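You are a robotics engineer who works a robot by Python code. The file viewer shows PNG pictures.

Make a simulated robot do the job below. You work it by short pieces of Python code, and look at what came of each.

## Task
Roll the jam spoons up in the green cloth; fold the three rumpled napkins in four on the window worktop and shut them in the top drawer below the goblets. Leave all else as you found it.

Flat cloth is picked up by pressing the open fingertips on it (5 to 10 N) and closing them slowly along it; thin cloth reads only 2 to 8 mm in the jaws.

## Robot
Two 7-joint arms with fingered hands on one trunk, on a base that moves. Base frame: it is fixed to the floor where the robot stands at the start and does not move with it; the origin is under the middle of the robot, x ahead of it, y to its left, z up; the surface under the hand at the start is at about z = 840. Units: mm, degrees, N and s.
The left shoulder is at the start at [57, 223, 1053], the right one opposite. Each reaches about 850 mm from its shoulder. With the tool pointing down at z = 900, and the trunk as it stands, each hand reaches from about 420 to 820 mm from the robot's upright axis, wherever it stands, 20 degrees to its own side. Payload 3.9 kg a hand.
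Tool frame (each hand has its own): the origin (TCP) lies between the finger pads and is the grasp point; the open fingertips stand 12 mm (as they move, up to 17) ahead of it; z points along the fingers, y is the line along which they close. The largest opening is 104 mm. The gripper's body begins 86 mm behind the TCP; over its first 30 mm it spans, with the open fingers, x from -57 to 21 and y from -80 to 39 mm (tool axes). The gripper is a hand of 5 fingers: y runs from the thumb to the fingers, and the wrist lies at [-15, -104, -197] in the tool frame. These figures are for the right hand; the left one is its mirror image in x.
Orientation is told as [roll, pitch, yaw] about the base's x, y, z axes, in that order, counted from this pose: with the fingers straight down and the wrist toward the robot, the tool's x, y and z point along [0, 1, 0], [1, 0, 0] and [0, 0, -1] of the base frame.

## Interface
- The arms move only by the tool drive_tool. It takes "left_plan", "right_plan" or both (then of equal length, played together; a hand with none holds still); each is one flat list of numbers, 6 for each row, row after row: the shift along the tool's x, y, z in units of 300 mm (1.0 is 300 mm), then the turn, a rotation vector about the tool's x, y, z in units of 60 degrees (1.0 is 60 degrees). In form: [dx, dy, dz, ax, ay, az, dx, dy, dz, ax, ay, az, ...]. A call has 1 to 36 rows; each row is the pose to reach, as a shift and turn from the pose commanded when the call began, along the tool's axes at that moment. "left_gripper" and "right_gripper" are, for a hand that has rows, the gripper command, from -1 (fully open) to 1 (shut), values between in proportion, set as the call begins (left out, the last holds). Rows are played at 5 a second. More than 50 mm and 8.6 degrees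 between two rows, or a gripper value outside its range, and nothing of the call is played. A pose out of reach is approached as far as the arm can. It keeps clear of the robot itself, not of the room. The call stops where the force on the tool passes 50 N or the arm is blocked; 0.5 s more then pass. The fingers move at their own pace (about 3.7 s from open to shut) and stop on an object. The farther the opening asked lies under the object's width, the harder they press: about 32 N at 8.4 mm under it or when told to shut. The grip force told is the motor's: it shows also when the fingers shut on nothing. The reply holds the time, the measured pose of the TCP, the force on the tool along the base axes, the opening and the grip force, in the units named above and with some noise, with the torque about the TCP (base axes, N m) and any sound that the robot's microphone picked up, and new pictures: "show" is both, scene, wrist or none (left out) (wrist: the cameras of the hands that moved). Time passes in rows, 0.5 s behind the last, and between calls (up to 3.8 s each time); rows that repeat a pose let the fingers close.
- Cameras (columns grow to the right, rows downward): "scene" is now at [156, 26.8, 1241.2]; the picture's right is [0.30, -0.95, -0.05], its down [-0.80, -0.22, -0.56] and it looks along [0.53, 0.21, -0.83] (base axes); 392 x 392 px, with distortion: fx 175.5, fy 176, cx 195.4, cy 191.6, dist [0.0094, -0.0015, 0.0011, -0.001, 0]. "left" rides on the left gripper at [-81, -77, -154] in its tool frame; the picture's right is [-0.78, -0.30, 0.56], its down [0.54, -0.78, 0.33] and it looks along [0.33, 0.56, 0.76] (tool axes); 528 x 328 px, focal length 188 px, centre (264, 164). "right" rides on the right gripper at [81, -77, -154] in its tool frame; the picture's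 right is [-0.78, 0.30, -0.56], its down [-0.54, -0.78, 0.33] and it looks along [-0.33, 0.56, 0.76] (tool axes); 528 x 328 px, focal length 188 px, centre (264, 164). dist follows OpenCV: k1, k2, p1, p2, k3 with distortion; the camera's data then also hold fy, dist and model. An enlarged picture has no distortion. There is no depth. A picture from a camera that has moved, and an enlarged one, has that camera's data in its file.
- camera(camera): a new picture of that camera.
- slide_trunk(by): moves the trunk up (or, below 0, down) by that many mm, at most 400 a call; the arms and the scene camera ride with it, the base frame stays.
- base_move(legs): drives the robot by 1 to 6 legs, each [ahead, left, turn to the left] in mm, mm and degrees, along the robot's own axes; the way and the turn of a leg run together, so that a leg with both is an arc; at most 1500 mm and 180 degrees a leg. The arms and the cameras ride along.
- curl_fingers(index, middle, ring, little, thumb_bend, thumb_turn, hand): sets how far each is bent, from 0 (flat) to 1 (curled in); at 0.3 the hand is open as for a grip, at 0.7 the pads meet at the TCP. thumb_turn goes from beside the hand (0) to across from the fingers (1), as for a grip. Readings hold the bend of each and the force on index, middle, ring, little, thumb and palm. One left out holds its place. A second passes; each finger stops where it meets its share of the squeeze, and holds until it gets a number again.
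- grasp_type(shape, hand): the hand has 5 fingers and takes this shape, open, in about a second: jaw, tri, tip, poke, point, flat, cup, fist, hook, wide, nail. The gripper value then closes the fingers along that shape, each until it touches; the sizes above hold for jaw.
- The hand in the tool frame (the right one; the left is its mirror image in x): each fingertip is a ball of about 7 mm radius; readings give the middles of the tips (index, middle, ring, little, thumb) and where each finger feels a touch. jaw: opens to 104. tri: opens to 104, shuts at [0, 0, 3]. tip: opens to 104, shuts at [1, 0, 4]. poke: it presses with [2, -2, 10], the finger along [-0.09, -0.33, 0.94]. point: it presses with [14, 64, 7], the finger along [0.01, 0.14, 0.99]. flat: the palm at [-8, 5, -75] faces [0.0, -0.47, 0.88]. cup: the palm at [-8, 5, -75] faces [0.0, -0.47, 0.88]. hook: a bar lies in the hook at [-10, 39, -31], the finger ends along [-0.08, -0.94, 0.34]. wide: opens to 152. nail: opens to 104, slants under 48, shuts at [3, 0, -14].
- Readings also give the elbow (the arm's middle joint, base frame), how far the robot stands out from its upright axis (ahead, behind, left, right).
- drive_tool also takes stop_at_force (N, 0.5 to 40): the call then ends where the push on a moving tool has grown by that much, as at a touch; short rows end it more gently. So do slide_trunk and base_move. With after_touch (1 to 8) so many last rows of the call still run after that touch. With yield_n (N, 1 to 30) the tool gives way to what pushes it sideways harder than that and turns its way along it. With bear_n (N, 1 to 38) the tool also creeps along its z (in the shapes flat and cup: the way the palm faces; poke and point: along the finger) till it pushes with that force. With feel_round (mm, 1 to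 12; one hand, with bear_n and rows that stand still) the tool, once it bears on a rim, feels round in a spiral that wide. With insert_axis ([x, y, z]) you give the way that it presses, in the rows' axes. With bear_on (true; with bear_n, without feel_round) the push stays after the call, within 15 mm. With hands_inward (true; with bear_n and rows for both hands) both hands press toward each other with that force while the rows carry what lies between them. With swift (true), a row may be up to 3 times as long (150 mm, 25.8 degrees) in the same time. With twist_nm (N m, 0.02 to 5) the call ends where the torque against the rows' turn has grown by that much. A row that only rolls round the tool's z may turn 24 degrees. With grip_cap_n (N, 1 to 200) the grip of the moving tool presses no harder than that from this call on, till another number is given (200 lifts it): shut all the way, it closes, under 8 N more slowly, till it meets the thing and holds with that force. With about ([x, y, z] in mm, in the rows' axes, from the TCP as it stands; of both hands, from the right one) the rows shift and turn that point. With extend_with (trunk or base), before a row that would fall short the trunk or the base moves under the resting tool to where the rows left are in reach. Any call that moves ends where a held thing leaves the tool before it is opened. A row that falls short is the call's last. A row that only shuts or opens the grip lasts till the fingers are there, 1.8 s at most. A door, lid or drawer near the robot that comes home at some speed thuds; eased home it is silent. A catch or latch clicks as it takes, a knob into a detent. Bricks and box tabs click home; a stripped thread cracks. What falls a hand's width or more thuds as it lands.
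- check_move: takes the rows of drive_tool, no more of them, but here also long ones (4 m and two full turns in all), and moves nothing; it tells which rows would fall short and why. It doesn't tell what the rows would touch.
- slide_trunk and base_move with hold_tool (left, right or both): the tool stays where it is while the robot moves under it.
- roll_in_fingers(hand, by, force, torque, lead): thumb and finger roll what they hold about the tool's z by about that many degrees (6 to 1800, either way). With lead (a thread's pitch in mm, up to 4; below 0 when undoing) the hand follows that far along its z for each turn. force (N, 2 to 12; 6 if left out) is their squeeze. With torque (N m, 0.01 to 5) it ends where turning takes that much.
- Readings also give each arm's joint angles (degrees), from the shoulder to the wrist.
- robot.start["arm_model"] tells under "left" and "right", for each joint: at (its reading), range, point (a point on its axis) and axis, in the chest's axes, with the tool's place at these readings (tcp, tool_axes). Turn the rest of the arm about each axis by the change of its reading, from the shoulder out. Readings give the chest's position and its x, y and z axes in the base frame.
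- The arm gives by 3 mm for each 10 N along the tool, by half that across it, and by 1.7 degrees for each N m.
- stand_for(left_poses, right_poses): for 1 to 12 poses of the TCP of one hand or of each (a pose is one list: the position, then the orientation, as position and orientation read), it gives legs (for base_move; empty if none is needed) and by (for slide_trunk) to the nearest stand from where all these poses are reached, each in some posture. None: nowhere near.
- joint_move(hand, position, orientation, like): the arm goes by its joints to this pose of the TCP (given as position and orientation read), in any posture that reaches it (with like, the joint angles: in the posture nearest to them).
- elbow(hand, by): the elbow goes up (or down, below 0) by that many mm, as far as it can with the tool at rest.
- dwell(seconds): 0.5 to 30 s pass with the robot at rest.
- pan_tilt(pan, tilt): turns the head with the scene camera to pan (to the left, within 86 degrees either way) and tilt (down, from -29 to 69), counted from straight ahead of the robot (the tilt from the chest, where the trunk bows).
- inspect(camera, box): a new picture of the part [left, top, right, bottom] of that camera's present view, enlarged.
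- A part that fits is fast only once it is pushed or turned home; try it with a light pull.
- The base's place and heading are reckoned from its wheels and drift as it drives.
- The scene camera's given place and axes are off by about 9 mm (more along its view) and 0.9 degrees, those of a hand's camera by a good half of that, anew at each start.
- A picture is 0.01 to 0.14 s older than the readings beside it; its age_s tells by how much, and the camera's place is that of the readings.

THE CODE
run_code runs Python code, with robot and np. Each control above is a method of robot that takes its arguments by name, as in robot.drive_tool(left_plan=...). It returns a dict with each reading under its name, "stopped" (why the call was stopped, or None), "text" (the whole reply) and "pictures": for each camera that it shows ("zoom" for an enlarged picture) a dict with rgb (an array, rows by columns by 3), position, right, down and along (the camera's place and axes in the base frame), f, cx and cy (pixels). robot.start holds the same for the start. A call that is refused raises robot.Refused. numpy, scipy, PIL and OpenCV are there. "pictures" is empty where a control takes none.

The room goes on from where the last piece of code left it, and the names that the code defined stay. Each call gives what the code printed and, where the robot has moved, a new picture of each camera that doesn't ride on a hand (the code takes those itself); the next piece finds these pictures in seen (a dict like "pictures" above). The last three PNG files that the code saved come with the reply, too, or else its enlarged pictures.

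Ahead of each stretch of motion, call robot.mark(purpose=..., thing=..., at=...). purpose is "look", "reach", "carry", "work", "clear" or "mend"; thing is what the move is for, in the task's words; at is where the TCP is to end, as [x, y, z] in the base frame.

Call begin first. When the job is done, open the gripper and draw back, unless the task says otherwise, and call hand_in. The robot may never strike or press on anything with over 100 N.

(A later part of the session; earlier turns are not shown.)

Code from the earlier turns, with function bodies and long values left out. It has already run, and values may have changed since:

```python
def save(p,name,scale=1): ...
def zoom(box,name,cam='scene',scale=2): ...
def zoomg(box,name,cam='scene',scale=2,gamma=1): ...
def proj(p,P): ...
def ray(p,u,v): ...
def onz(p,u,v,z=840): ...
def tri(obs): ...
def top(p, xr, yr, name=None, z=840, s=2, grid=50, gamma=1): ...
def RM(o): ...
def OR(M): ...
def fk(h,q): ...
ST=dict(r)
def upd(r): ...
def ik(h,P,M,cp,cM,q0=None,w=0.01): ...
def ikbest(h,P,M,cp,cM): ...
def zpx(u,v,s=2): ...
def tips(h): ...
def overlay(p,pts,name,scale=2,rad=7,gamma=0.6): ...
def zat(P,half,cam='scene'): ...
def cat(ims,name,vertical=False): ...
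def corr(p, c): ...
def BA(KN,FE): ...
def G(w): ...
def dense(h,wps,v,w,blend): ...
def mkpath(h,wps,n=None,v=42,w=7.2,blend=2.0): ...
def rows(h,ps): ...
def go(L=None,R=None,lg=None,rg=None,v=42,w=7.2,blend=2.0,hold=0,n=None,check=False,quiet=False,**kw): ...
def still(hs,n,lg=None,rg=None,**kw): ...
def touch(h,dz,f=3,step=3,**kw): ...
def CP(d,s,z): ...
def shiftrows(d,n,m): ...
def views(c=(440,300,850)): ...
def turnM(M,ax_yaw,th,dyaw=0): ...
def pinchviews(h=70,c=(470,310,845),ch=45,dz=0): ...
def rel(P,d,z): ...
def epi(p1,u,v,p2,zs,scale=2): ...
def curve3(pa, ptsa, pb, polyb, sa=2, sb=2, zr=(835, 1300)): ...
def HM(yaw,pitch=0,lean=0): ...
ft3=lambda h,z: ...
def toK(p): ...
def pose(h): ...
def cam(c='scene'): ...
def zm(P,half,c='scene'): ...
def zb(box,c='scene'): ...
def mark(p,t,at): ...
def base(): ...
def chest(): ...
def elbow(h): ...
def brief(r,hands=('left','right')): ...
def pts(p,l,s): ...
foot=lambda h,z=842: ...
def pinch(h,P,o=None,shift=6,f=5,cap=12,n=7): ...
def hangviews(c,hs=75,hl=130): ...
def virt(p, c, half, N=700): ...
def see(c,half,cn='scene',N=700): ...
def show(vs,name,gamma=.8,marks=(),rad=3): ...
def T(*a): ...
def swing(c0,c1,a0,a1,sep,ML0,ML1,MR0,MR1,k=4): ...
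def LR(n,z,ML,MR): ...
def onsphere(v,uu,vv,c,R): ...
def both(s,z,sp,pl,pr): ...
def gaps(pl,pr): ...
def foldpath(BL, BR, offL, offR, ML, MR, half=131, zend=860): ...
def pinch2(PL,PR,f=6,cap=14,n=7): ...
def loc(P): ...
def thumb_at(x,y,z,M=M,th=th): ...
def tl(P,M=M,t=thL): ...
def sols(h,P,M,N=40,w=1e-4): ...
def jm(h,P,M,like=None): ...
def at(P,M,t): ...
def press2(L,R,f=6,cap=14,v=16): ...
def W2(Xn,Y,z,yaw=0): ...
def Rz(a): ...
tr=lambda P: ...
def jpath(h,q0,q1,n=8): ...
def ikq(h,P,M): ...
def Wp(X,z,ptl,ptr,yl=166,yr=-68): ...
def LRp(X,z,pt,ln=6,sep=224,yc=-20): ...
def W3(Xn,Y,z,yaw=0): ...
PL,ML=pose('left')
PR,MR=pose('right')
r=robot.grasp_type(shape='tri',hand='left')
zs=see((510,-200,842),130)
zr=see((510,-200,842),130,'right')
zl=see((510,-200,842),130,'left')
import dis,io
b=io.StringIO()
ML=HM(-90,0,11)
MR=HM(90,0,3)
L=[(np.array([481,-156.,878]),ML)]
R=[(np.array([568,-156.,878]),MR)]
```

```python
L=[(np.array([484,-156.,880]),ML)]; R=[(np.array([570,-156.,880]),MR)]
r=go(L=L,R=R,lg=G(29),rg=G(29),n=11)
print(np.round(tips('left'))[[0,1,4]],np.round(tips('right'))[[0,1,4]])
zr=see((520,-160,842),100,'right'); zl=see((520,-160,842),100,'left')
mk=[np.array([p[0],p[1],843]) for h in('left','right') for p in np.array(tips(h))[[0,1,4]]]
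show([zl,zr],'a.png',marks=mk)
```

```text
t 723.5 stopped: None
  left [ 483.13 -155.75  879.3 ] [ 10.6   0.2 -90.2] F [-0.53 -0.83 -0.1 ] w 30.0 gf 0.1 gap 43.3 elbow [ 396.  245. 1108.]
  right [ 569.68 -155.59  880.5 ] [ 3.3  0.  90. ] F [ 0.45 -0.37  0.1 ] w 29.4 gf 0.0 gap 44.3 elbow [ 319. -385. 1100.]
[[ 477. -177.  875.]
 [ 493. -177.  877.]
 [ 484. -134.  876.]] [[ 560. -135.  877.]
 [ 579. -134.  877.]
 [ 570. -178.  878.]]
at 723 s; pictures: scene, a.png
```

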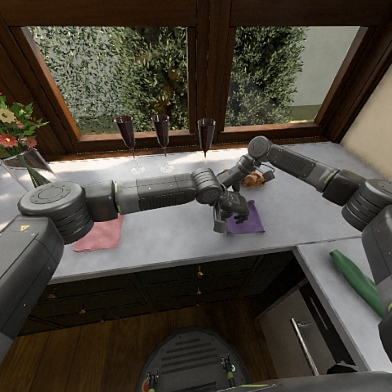

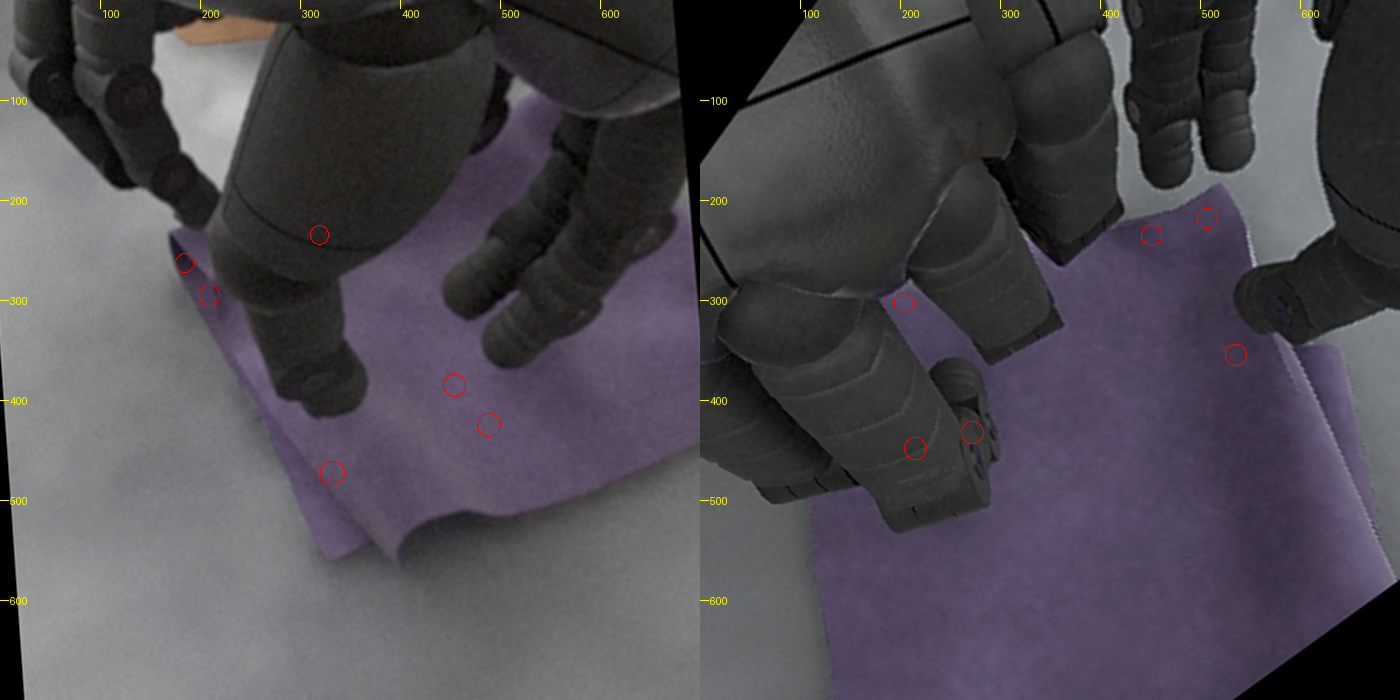

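```python
r=press2([(np.array([485,-158.5,855]),ML)],[(np.array([571,-157.,855]),MR)],6,14)
zr=see((530,-160,850),90,'right'); zl=see((510,-160,850),90,'left')
show([zl,zr],'a.png')
```

```text
t 725.6 stopped: None
  left [ 485.36 -159.11  855.9 ] [ 11.1  -0.2 -89.7] F [-0.56 -1.03  6.7 ] w 30.0 gf 0.0 gap 45.3 elbow [ 393.  240. 1097.]
  right [ 571.05 -157.31  853.6 ] [ 2.8  0.1 90. ] F [-0.19 -0.58  4.4 ] w 27.8 gf 0.1 gap 44.3 elbow [ 320. -382. 1091.]
t 729.3 stopped: None
  left [ 485.94 -159.3   855.1 ] [ 11.1  -0.1 -89.8] F [-0.02 -1.51  6.  ] w 0.0 gf 13.6 gap 10.4 elbow [ 393.  239. 1096.]
  right [ 570.93 -157.39  853.4 ] [ 2.8  0.  89.9] F [-0.81 -0.69  6.  ] w 0.0 gf 14.4 gap 13.7 elbow [ 320. -382. 1090.]
at 729 s; pictures: scene, a.png
```

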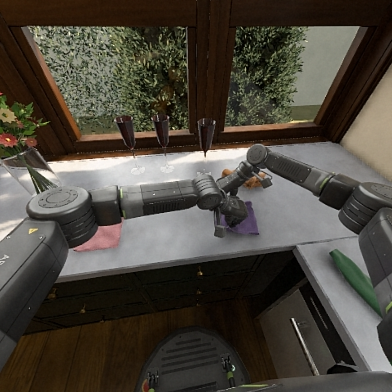

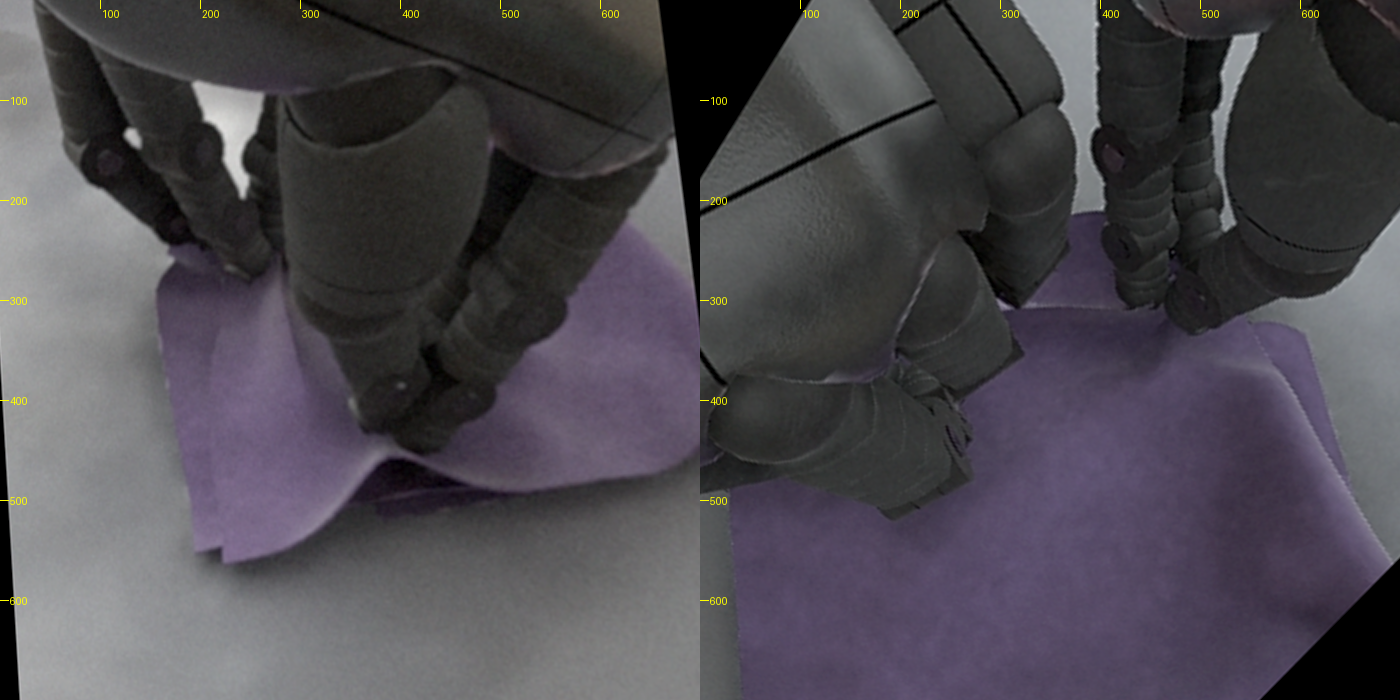

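```python
for k in ST:
    if any(s in k for s in('finger','touch','bend')): print(k,ST[k])
zl=see((480,-155,850),45,'left'); zs=see((520,-180,845),120)
show([zl,zs],'a.png')
zl2=see((510,-160,850),110,'left')
top(zl2,(400,620),(-280,-80),'b.png',z=843,s=4,grid=25,gamma=0.8)
```

```text
left_finger_force 13.6
left_bend [0.71, 0.71, 1.0, 1.0, 0.7, 1.0]
left_finger forces [0.0, 0.0, 0.0, 0.1, 0.0, 0.0]
left_fingertips [[-8.8, -1.5, 3.3], [10.7, 1.8, 5.2], [24.7, -4.7, -64.7], [37.0, -5.5, -70.1], [1.2, -4.5, 3.3]]
right_finger_force 14.4
right_bend [0.7, 0.71, 1.0, 1.0, 0.7, 1.0]
right_finger forces [0.1, 0.0, 0.0, 0.0, 0.0, 0.0]
right_fingertips [[10.2, 1.8, 4.1], [-9.5, 2.9, 4.2], [-25.3, -3.8, -65.8], [-36.8, -6.0, -70.3], [-0.4, -6.8, 2.9]]
right_touch [None, None, None, None, [-4.4, -17.6, 11.8]]
left_touch [None, [12.2, 3.4, 12.3], None, None, [-2.5, -12.3, 12.8]]
at 729 s; pictures: a.png, b.png
```

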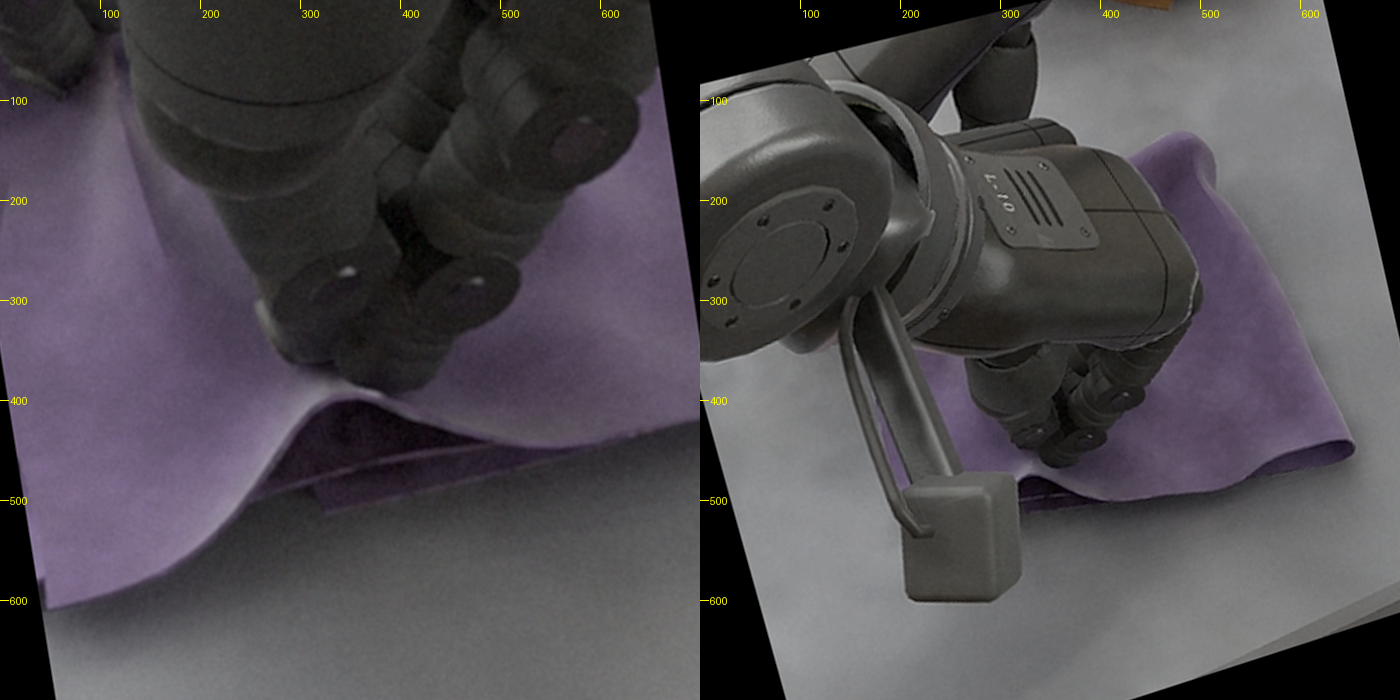

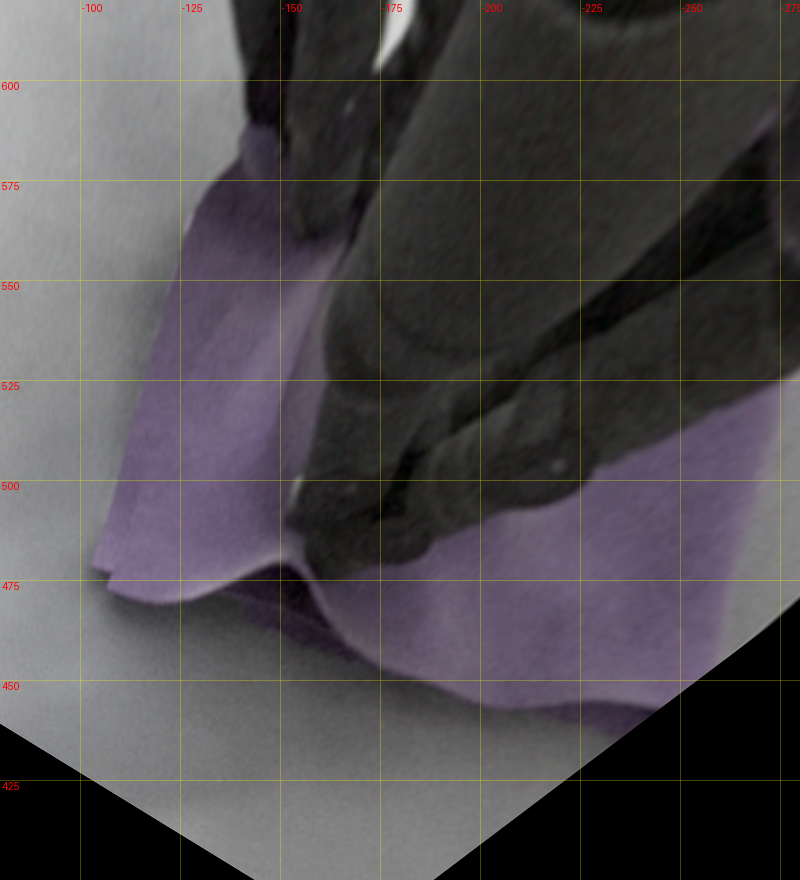

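```python
PL,ML0=pose('left')
ML=HM(-103,-6,12)
Pn=np.array([494,-133.,855])
L=[(PL+[0,0,16],None),(Pn+[0,0,17],ML)]
go(L=L+[(Pn,ML)],check=True)
```

```text
5 rows; every row is in reach
left fingertips at the last pose, as now bent (base frame): [[58.0, 500.0, 847.0], [61.0, 519.0, 849.0], [48.0, 520.0, 919.0], [47.0, 531.0, 927.0], [55.0, 510.0, 848.0]]
at 729 s; pictures: scene
```

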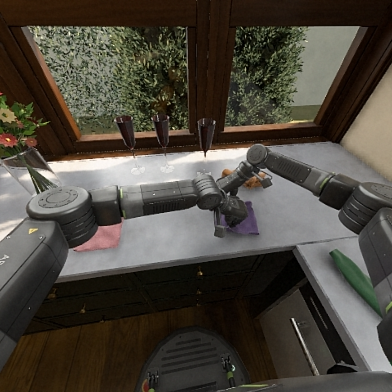

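```python
mark('mend','purple napkin',Pn)
r=go(L=L,lg=G(27),n=7)
print(np.round(tips('left'))[[0,1,4]])
zl=see((500,-140,845),80,'left')
mk=[np.array([p[0],p[1],843]) for h in('left',) for p in np.array(tips(h))[[0,1,4]]]
show([zl],'a.png',marks=mk)
top(zl,(420,600),(-220,-60),'b.png',z=843,s=4,grid=25,gamma=0.8)
```

```text
t 731.0 stopped: None
  left [ 494.32 -132.03  868.7 ] [  12.    -6.  -102.9] F [-0.4  -0.65  0.2 ] w 28.4 gf 0.3 gap 43.3 elbow [ 389.  280. 1078.]
[[ 482. -152.  865.]
 [ 500. -154.  868.]
 [ 499. -112.  864.]]
at 731 s; pictures: scene, a.png, b.png
```

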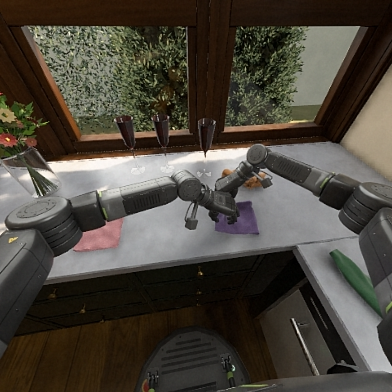

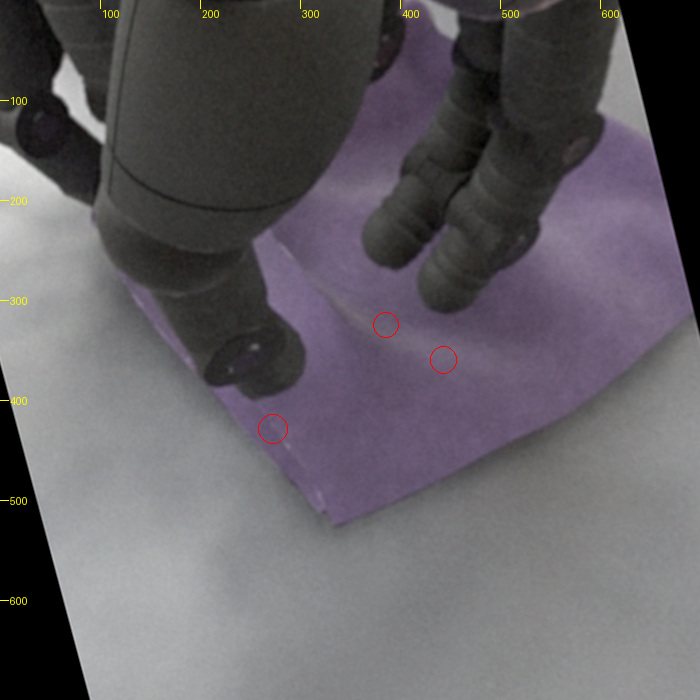

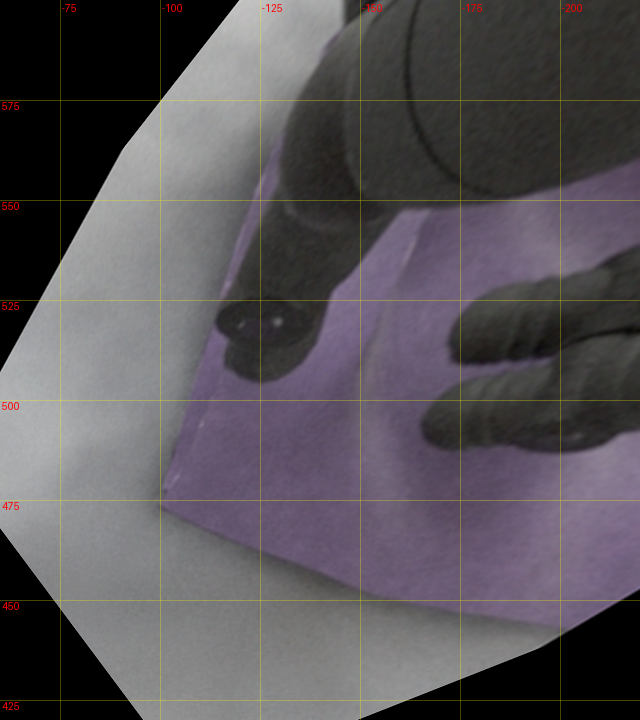

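```python
Pn=np.array([492.5,-137.5,855])
r=go(L=[(Pn,ML)],v=16,quiet=True)
r=robot.drive_tool(left_plan=[0.]*18,bear_n=7); brief(r,('left',))
r=robot.drive_tool(left_plan=[0.]*42,left_gripper=1,bear_n=7,grip_cap_n=14); brief(r)
zl=see((500,-140,850),70,'left'); zr=see((540,-160,850),90,'right')
show([zl,zr],'a.png')
print(ST['left_fingertips'])
```

```text
t 732.9 stopped: None
  left [ 492.08 -138.27  855.9 ] [  11.9   -5.8 -103.3] F [-1.58  0.94  6.8 ] w 25.7 gf 0.1 gap 44.3 elbow [ 388.  271. 1070.]
  >> left_touch: [-, -, -, -, [-2.1, -24.8, 11.8]]
t 735.9 stopped: None
  left [ 492.53 -139.34  856.  ] [  12.    -6.2 -103.4] F [-1.05 -0.96  7.1 ] w 0.0 gf 13.6 gap 15.1 elbow [ 387.  271. 1068.]
  right [ 571.17 -157.12  853.4 ] [ 2.8  0.  89.9] F [-0.02 -0.81  5.6 ] w 0.0 gf 14.1 gap 13.7 elbow [ 320. -382. 1090.]
[[-9.1, 5.1, 4.4], [6.0, 3.5, 7.1], [24.7, -5.9, -65.0], [36.3, -5.3, -69.5], [0.2, -6.8, 4.0]]
at 736 s; pictures: scene, a.png
```

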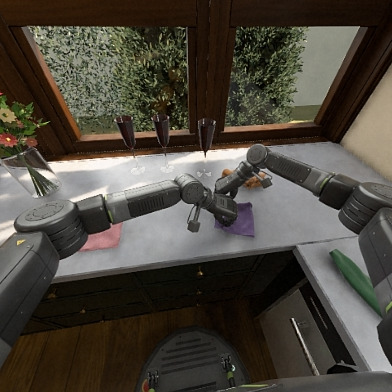

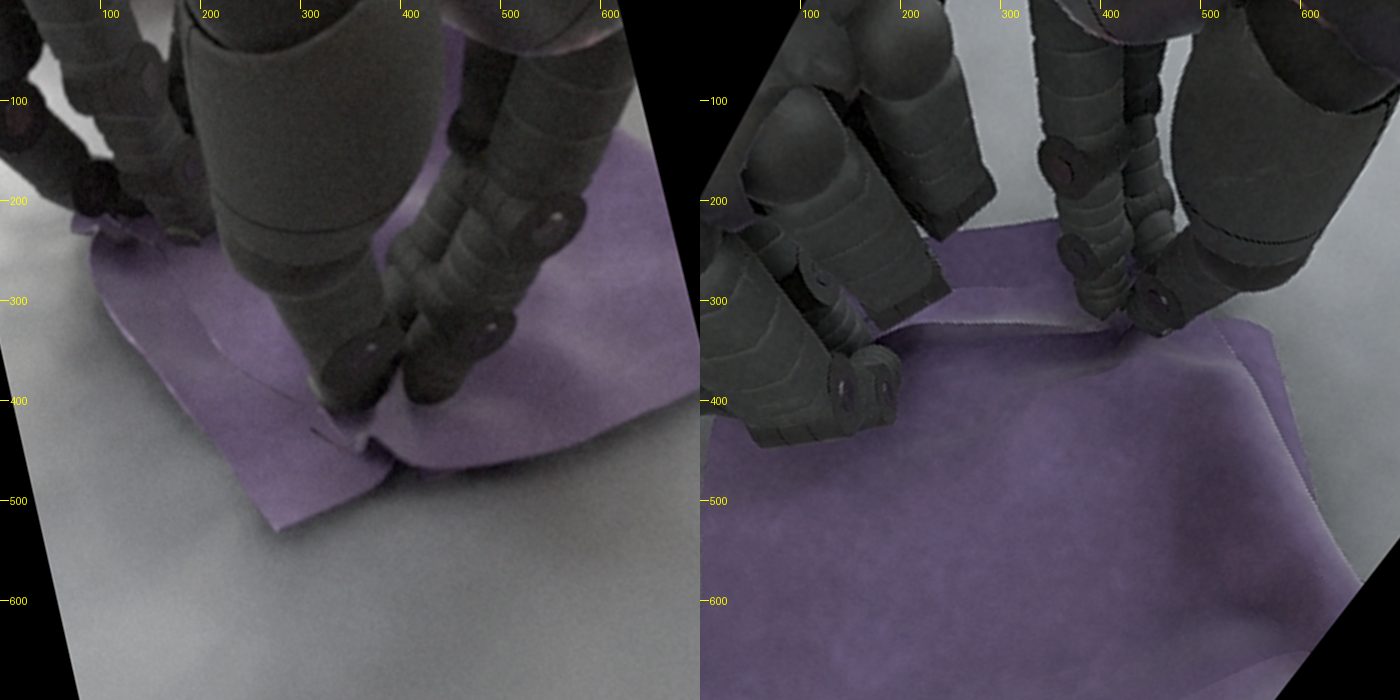

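```python
PL,ML0=pose('left')
u=np.array([np.cos(np.radians(77)),np.sin(np.radians(77)),0])
mark('mend','purple napkin',PL+u*13)
r=go(L=[(PL+u*13+[0,0,0.7],None)],lg=G(27),n=6)
PL,ML0=pose('left')
ML=HM(-55,0,4)
Pn=np.array([503,-137.,855])
L=[(PL+u*3+[0,0,18],None),(Pn+[0,0,24],ML)]
go(L=L+[(Pn,ML)],check=True)
zl=see((500,-140,845),80,'left')
show([zl],'a.png')
top(zl,(420,600),(-220,-60),'b.png',z=843,s=4,grid=25,gamma=0.8)
```

```text
t 737.6 stopped: None
  left [ 495.4  -126.73  853.6 ] [  11.9   -6.  -103.3] F [-0.52 -1.44  2.8 ] w 21.1 gf 5.3 gap 21.6 elbow [ 386.  283. 1067.]
10 rows; every row is in reach
left fingertips at the last pose, as now bent (base frame): [[78.0, 524.0, 850.0], [64.0, 533.0, 852.0], [42.0, 528.0, 915.0], [35.0, 536.0, 923.0], [58.0, 513.0, 854.0]]
at 738 s; pictures: scene, a.png, b.png
```

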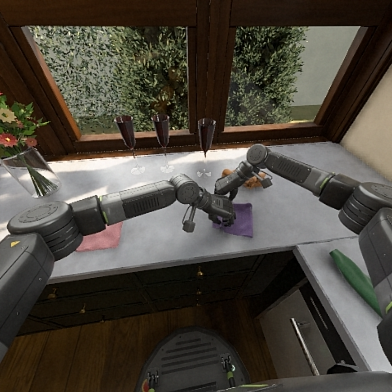

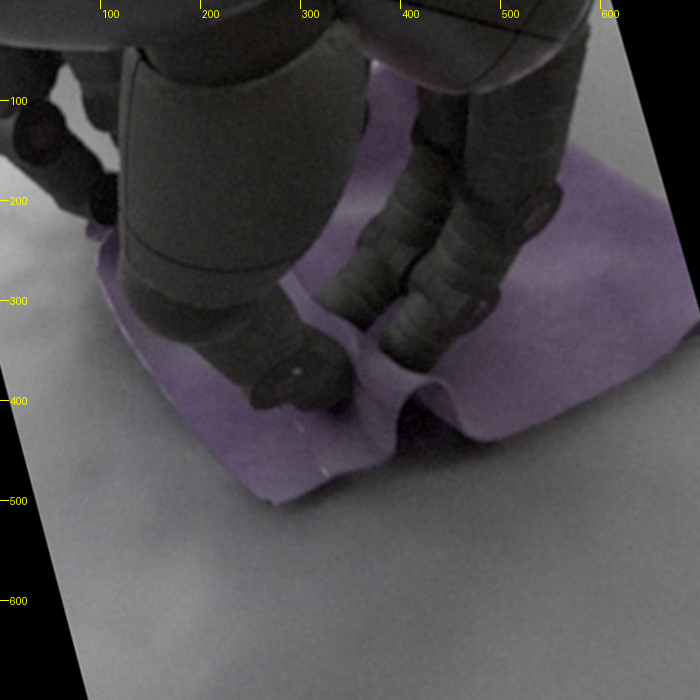

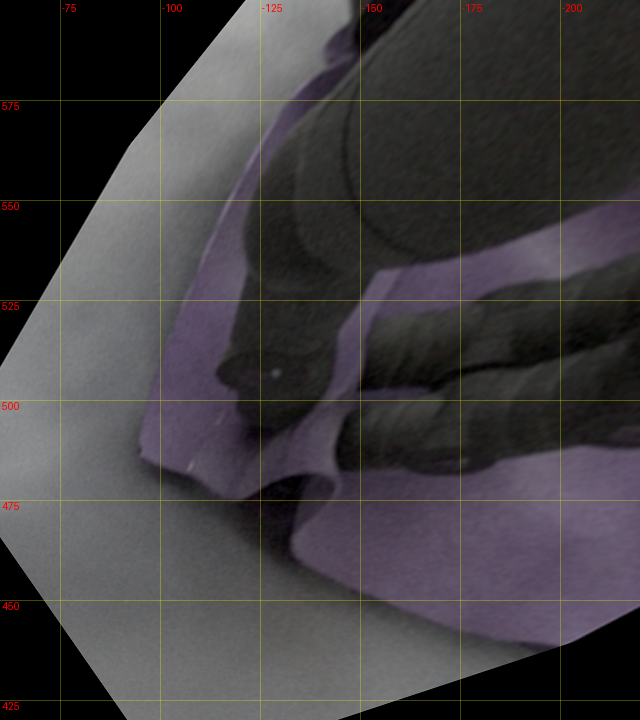

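```python
zl=see((478,-130,847),32,'left'); zs=see((478,-130,847),70)
show([zl,zs],'a.png',gamma=0.5)
print(ST['left_fingertips'],ST['left_finger_force'])
```

```text
[[-7.6, 15.4, 3.3], [9.0, 12.2, 1.5], [25.1, -6.8, -59.5], [35.8, -7.1, -65.9], [-0.9, -4.6, -1.4]] 5.3
at 738 s; pictures: a.png
```

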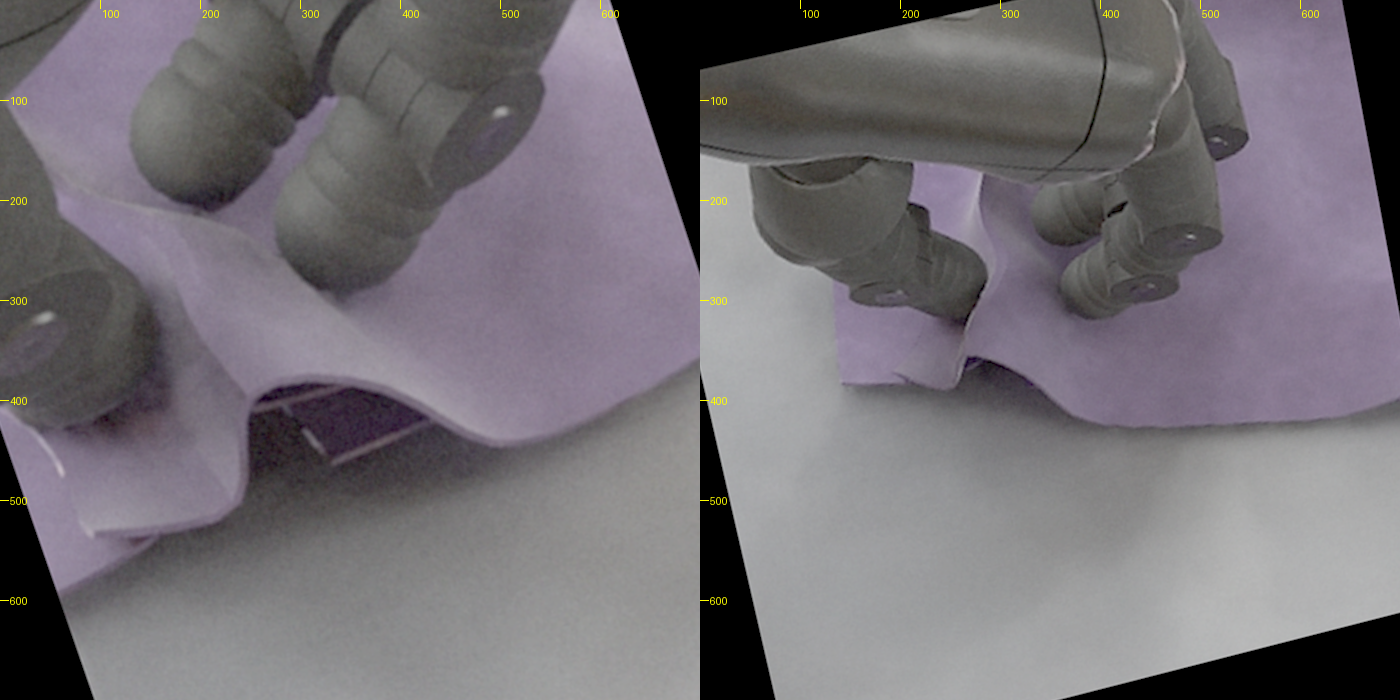

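```python
PL,ML0=pose('left')
ML=HM(-107,-6,12)
Pn=np.array([497,-129.5,855])
L=[(PL+[0,0,14],None),(Pn+[0,0,14],ML)]
c=go(L=L+[(Pn,ML)],check=True)
r=go(L=L,lg=G(30),n=4)
print(np.round(tips('left'))[[0,1,4]])
zl=see((495,-130,845),55,'left')
mk=[np.array([p[0],p[1],843]) for h in('left',) for p in np.array(tips(h))[[0,1,4]]]
show([zl],'a.png',marks=mk,gamma=0.6)
```

```text
4 rows; every row is in reach
left fingertips at the last pose, as now bent (base frame): [[70.0, 502.0, 850.0], [70.0, 518.0, 854.0], [44.0, 524.0, 917.0], [43.0, 534.0, 925.0], [43.0, 513.0, 850.0]]
t 739.6 stopped: None
  left [ 497.52 -128.15  867.6 ] [  12.1   -5.8 -106.8] F [-0.22 -0.78  0.1 ] w 29.2 gf 0.0 gap 47.2 elbow [ 388.  278. 1071.]
[[ 483. -148.  864.]
 [ 500. -152.  867.]
 [ 504. -106.  863.]]
at 740 s; pictures: scene, a.png
```

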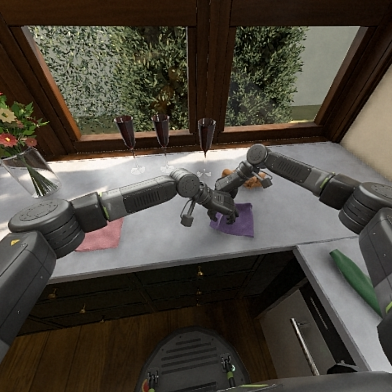

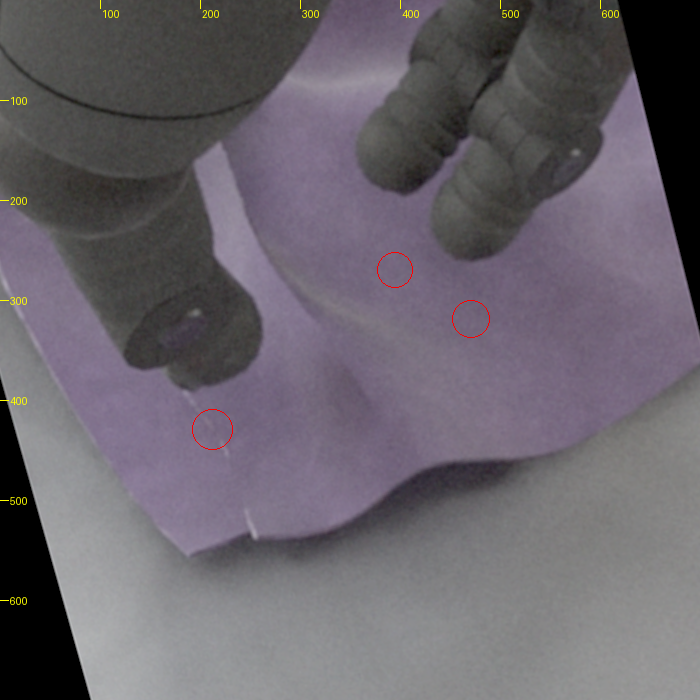

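```python
Pn=np.array([498.3,-125.,854.5])
r=go(L=[(Pn,ML)],v=16,quiet=True)
r=robot.drive_tool(left_plan=[0.]*18,bear_n=8); brief(r,('left',))
r=robot.drive_tool(left_plan=[0.]*42,left_gripper=1,bear_n=8,grip_cap_n=14); brief(r)
zl=see((490,-125,848),45,'left'); zs=see((490,-130,847),80)
show([zl,zs],'a.png',gamma=0.55)
print(ST['left_fingertips'])
```

```text
t 741.4 stopped: None
  left [ 498.42 -125.46  855.8 ] [  12.1   -6.1 -107.2] F [-2.41  0.76  7.8 ] w 30.0 gf 0.1 gap 46.8 elbow [ 385.  278. 1062.]
  >> left_touch: [-, -, -, -, [-3.9, -26.2, 12.3]]
t 744.7 stopped: None
  left [ 499.32 -126.9   854.7 ] [  12.3   -6.5 -107.3] F [ 0.05 -1.02  8.1 ] w 0.0 gf 14.3 gap 18.9 elbow [ 385.  278. 1061.]
  right [ 571.12 -156.81  853.4 ] [ 2.8  0.  89.9] F [-0.13 -0.18  5.7 ] w 0.0 gf 13.7 gap 13.7 elbow [ 320. -382. 1090.]
[[-8.4, 8.5, 3.2], [13.1, 2.1, 5.9], [25.4, -5.1, -65.5], [37.0, -4.7, -69.8], [0.4, -8.2, 3.5]]
at 745 s; pictures: scene, a.png
```

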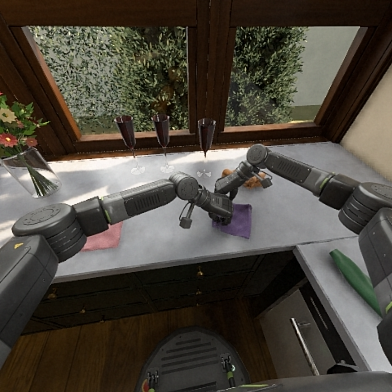

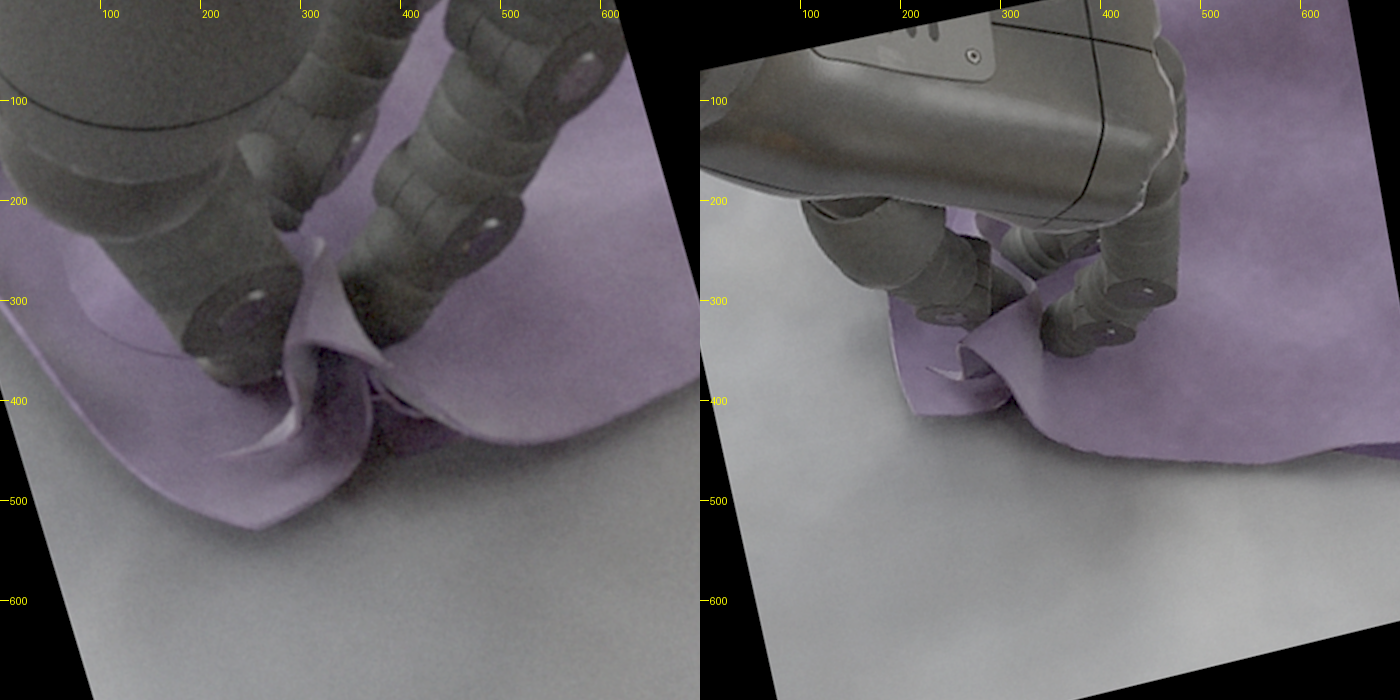

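```python
PL,ML=pose('left'); PR,MR=pose('right')
PL0,PR0,ML_0,MR_0=PL.copy(),PR.copy(),ML.copy(),MR.copy()
d=np.array([np.cos(np.radians(-107)),np.sin(np.radians(-107)),0])
mark('work','purple napkin',PL+d*12+[0,0,45])
r=go(L=[(PL+[0,0,10],None),(PL+d*12+[0,0,45],None)],R=[(PR+[0,0,10],None),(PR+d*12+[0,0,45],None)],v=14)
zl=see((510,-160,860),100,'left'); zs=see((510,-170,860),120); zr=see((530,-170,860),100,'right')
show([zl,zs],'a.png',gamma=0.6); show([zr],'b.png',gamma=0.6)
```

```text
t 746.4 stopped: None
  left [ 495.42 -138.26  894.5 ] [  12.    -6.3 -107.2] F [-0.49 -1.24 -0.2 ] w 0.0 gf 6.0 gap 15.2 elbow [ 391.  272. 1081.]
  right [ 567.6  -169.03  896.  ] [ 2.9  0.  90. ] F [0.11 0.08 0.1 ] w 0.0 gf 13.6 gap 13.7 elbow [ 314. -394. 1107.]
at 747 s; pictures: scene, a.png, b.png
```

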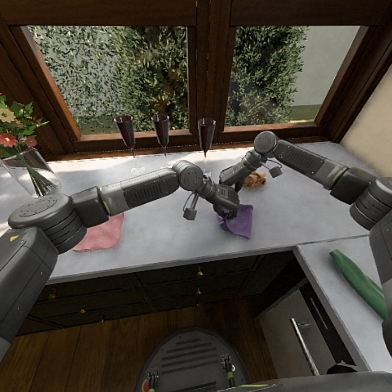

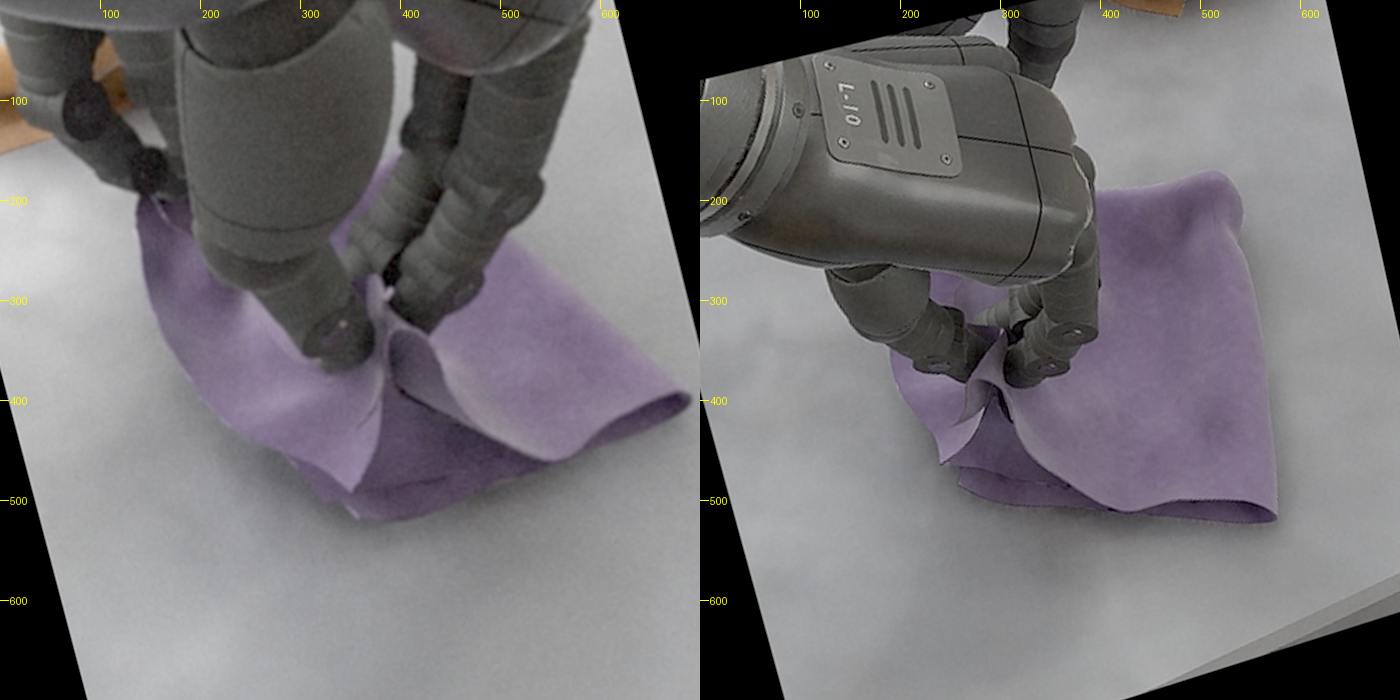

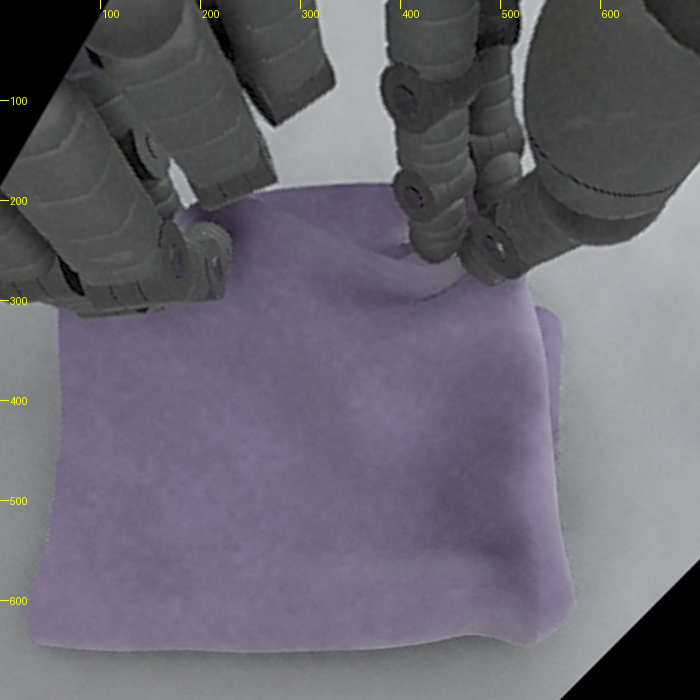

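```python
top(zs,(400,630),(-320,-80),'a.png',z=842,s=3.5,grid=25,gamma=0.6)
top(zl,(400,630),(-320,-80),'b.png',z=842,s=3.5,grid=25,gamma=0.6)
zr=see((530,-200,850),125,'right')
top(zr,(400,630),(-320,-80),'c.png',z=844,s=3.5,grid=25,gamma=0.6)
print(np.round(tips('left'))[[0,1,4]],np.round(tips('right'))[[0,1,4]])
```

```text
[[ 486. -146.  890.]
 [ 503. -144.  891.]
 [ 494. -133.  892.]] [[ 557. -167.  892.]
 [ 578. -166.  892.]
 [ 568. -176.  893.]]
at 747 s; pictures: a.png, b.png, c.png
```

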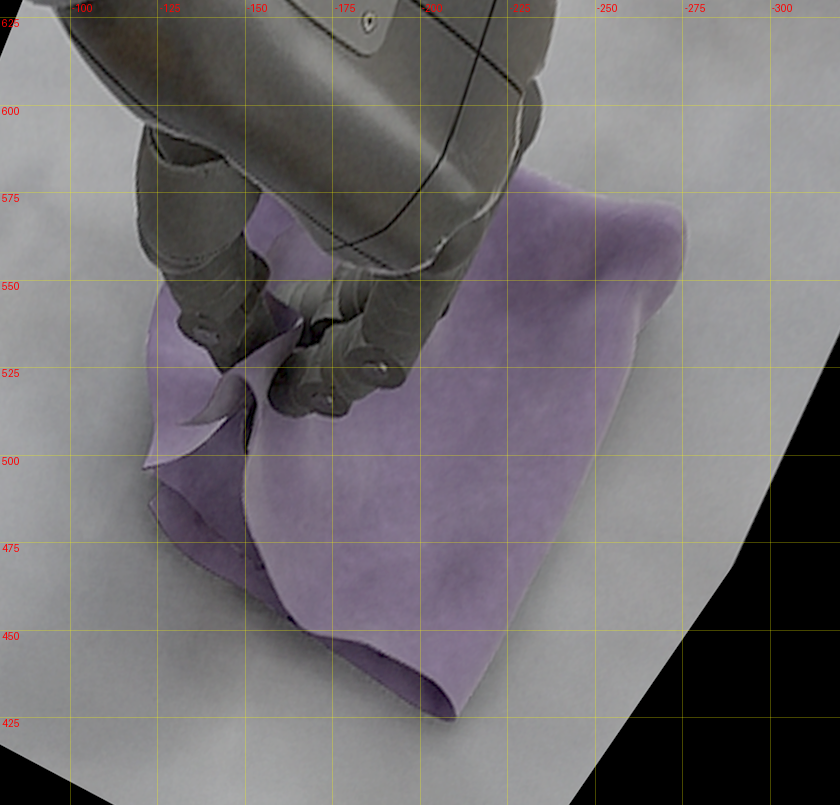

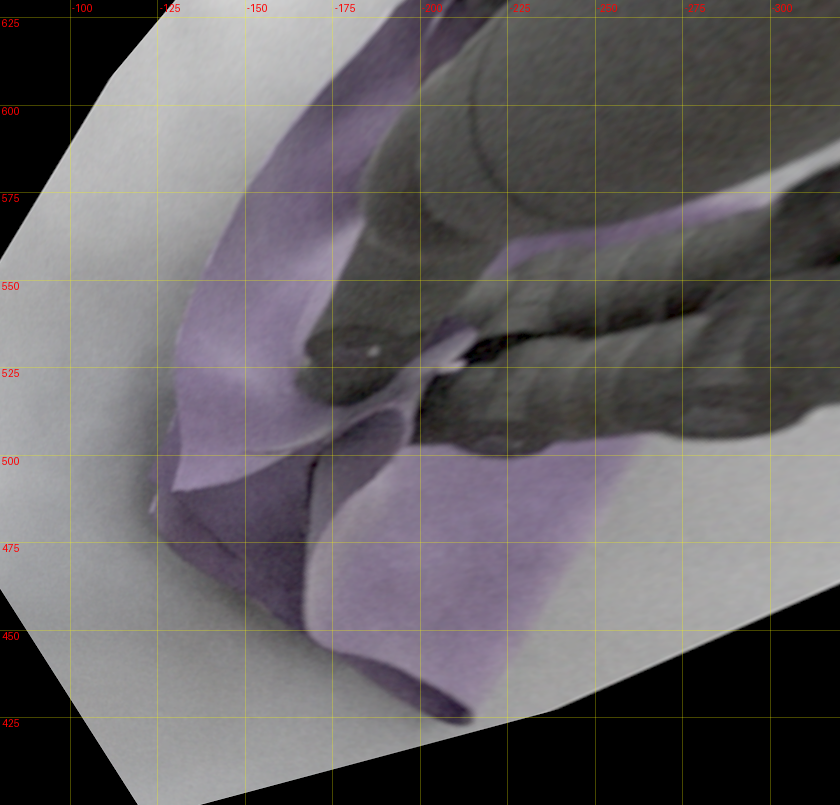

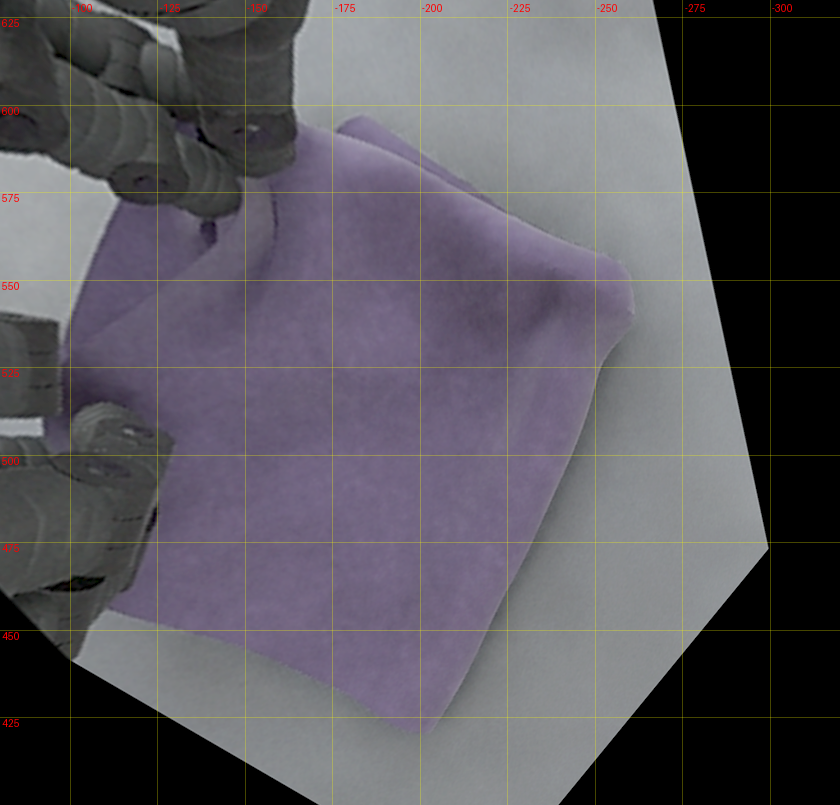

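```python
O=np.array([486,-123,853.]); e=np.array([np.cos(np.radians(62)),np.sin(np.radians(62)),0]); nn=np.array([e[1],-e[0],0])
PL,ML=pose('left'); PR,MR=pose('right')
ML=Rz(-4)@ML; MR=Rz(-4)@MR
def pr(t,h,dn=0,dt=3): return (O+e*t+nn*(23+dn)+[0,0,h],ML),(O+e*(t+dt)+nn*(102+dn)+[0,0,h],MR)
W=[pr(-55,80,-4),pr(-110,88),pr(-123,74),pr(-90,62),pr(-64,34)]
L=[w[0] for w in W]; R=[w[1] for w in W]
mark('work','purple napkin',L[-1][0])
c=go(L=L,R=R,check=True); print(c if isinstance(c,str) else '')
print(np.linalg.det(ML))
```

```text
7 rows; every row is in reach
left fingertips at the last pose, as now bent (base frame): [[126.0, 490.0, 882.0], [124.0, 507.0, 884.0], [110.0, 512.0, 955.0], [110.0, 523.0, 962.0], [113.0, 498.0, 884.0]]
right fingertips at the last pose, as now bent (base frame): [[141.0, 564.0, 884.0], [139.0, 584.0, 884.0], [144.0, 603.0, 952.0], [145.0, 615.0, 955.0], [149.0, 575.0, 884.0]]

0.9999999999999991
at 747 s; pictures: scene
```

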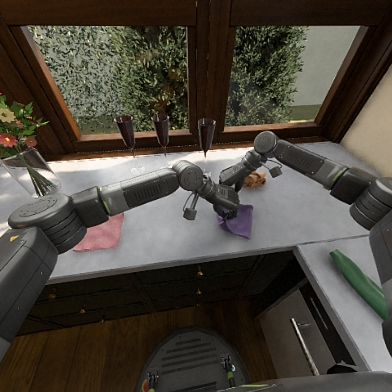

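```python
r=go(L=L[:3],R=R[:3],v=18)
zl=see((500,-190,860),120,'left'); zs=see((500,-190,860),135); zr=see((510,-220,860),120,'right')
show([zl,zr],'a.png',gamma=0.6)
top(zs,(390,630),(-320,-80),'b.png',z=842,s=3.5,grid=25,gamma=0.6)
top(zl,(390,630),(-320,-80),'c.png',z=842,s=3.5,grid=25,gamma=0.6)
```

```text
t 749.0 stopped: None
  left [ 449.12 -242.31  926.5 ] [  12.2   -6.  -111.1] F [-0.47 -1.14  0.1 ] w 0.0 gf 6.5 gap 15.2 elbow [ 386.  178. 1115.]
  right [ 519.26 -276.62  926.6 ] [ 3.1  0.2 86.1] F [ 0.4  -0.06  0.4 ] w 0.0 gf 14.1 gap 13.7 elbow [ 244. -459. 1127.]
at 749 s; pictures: scene, a.png, b.png, c.png
```

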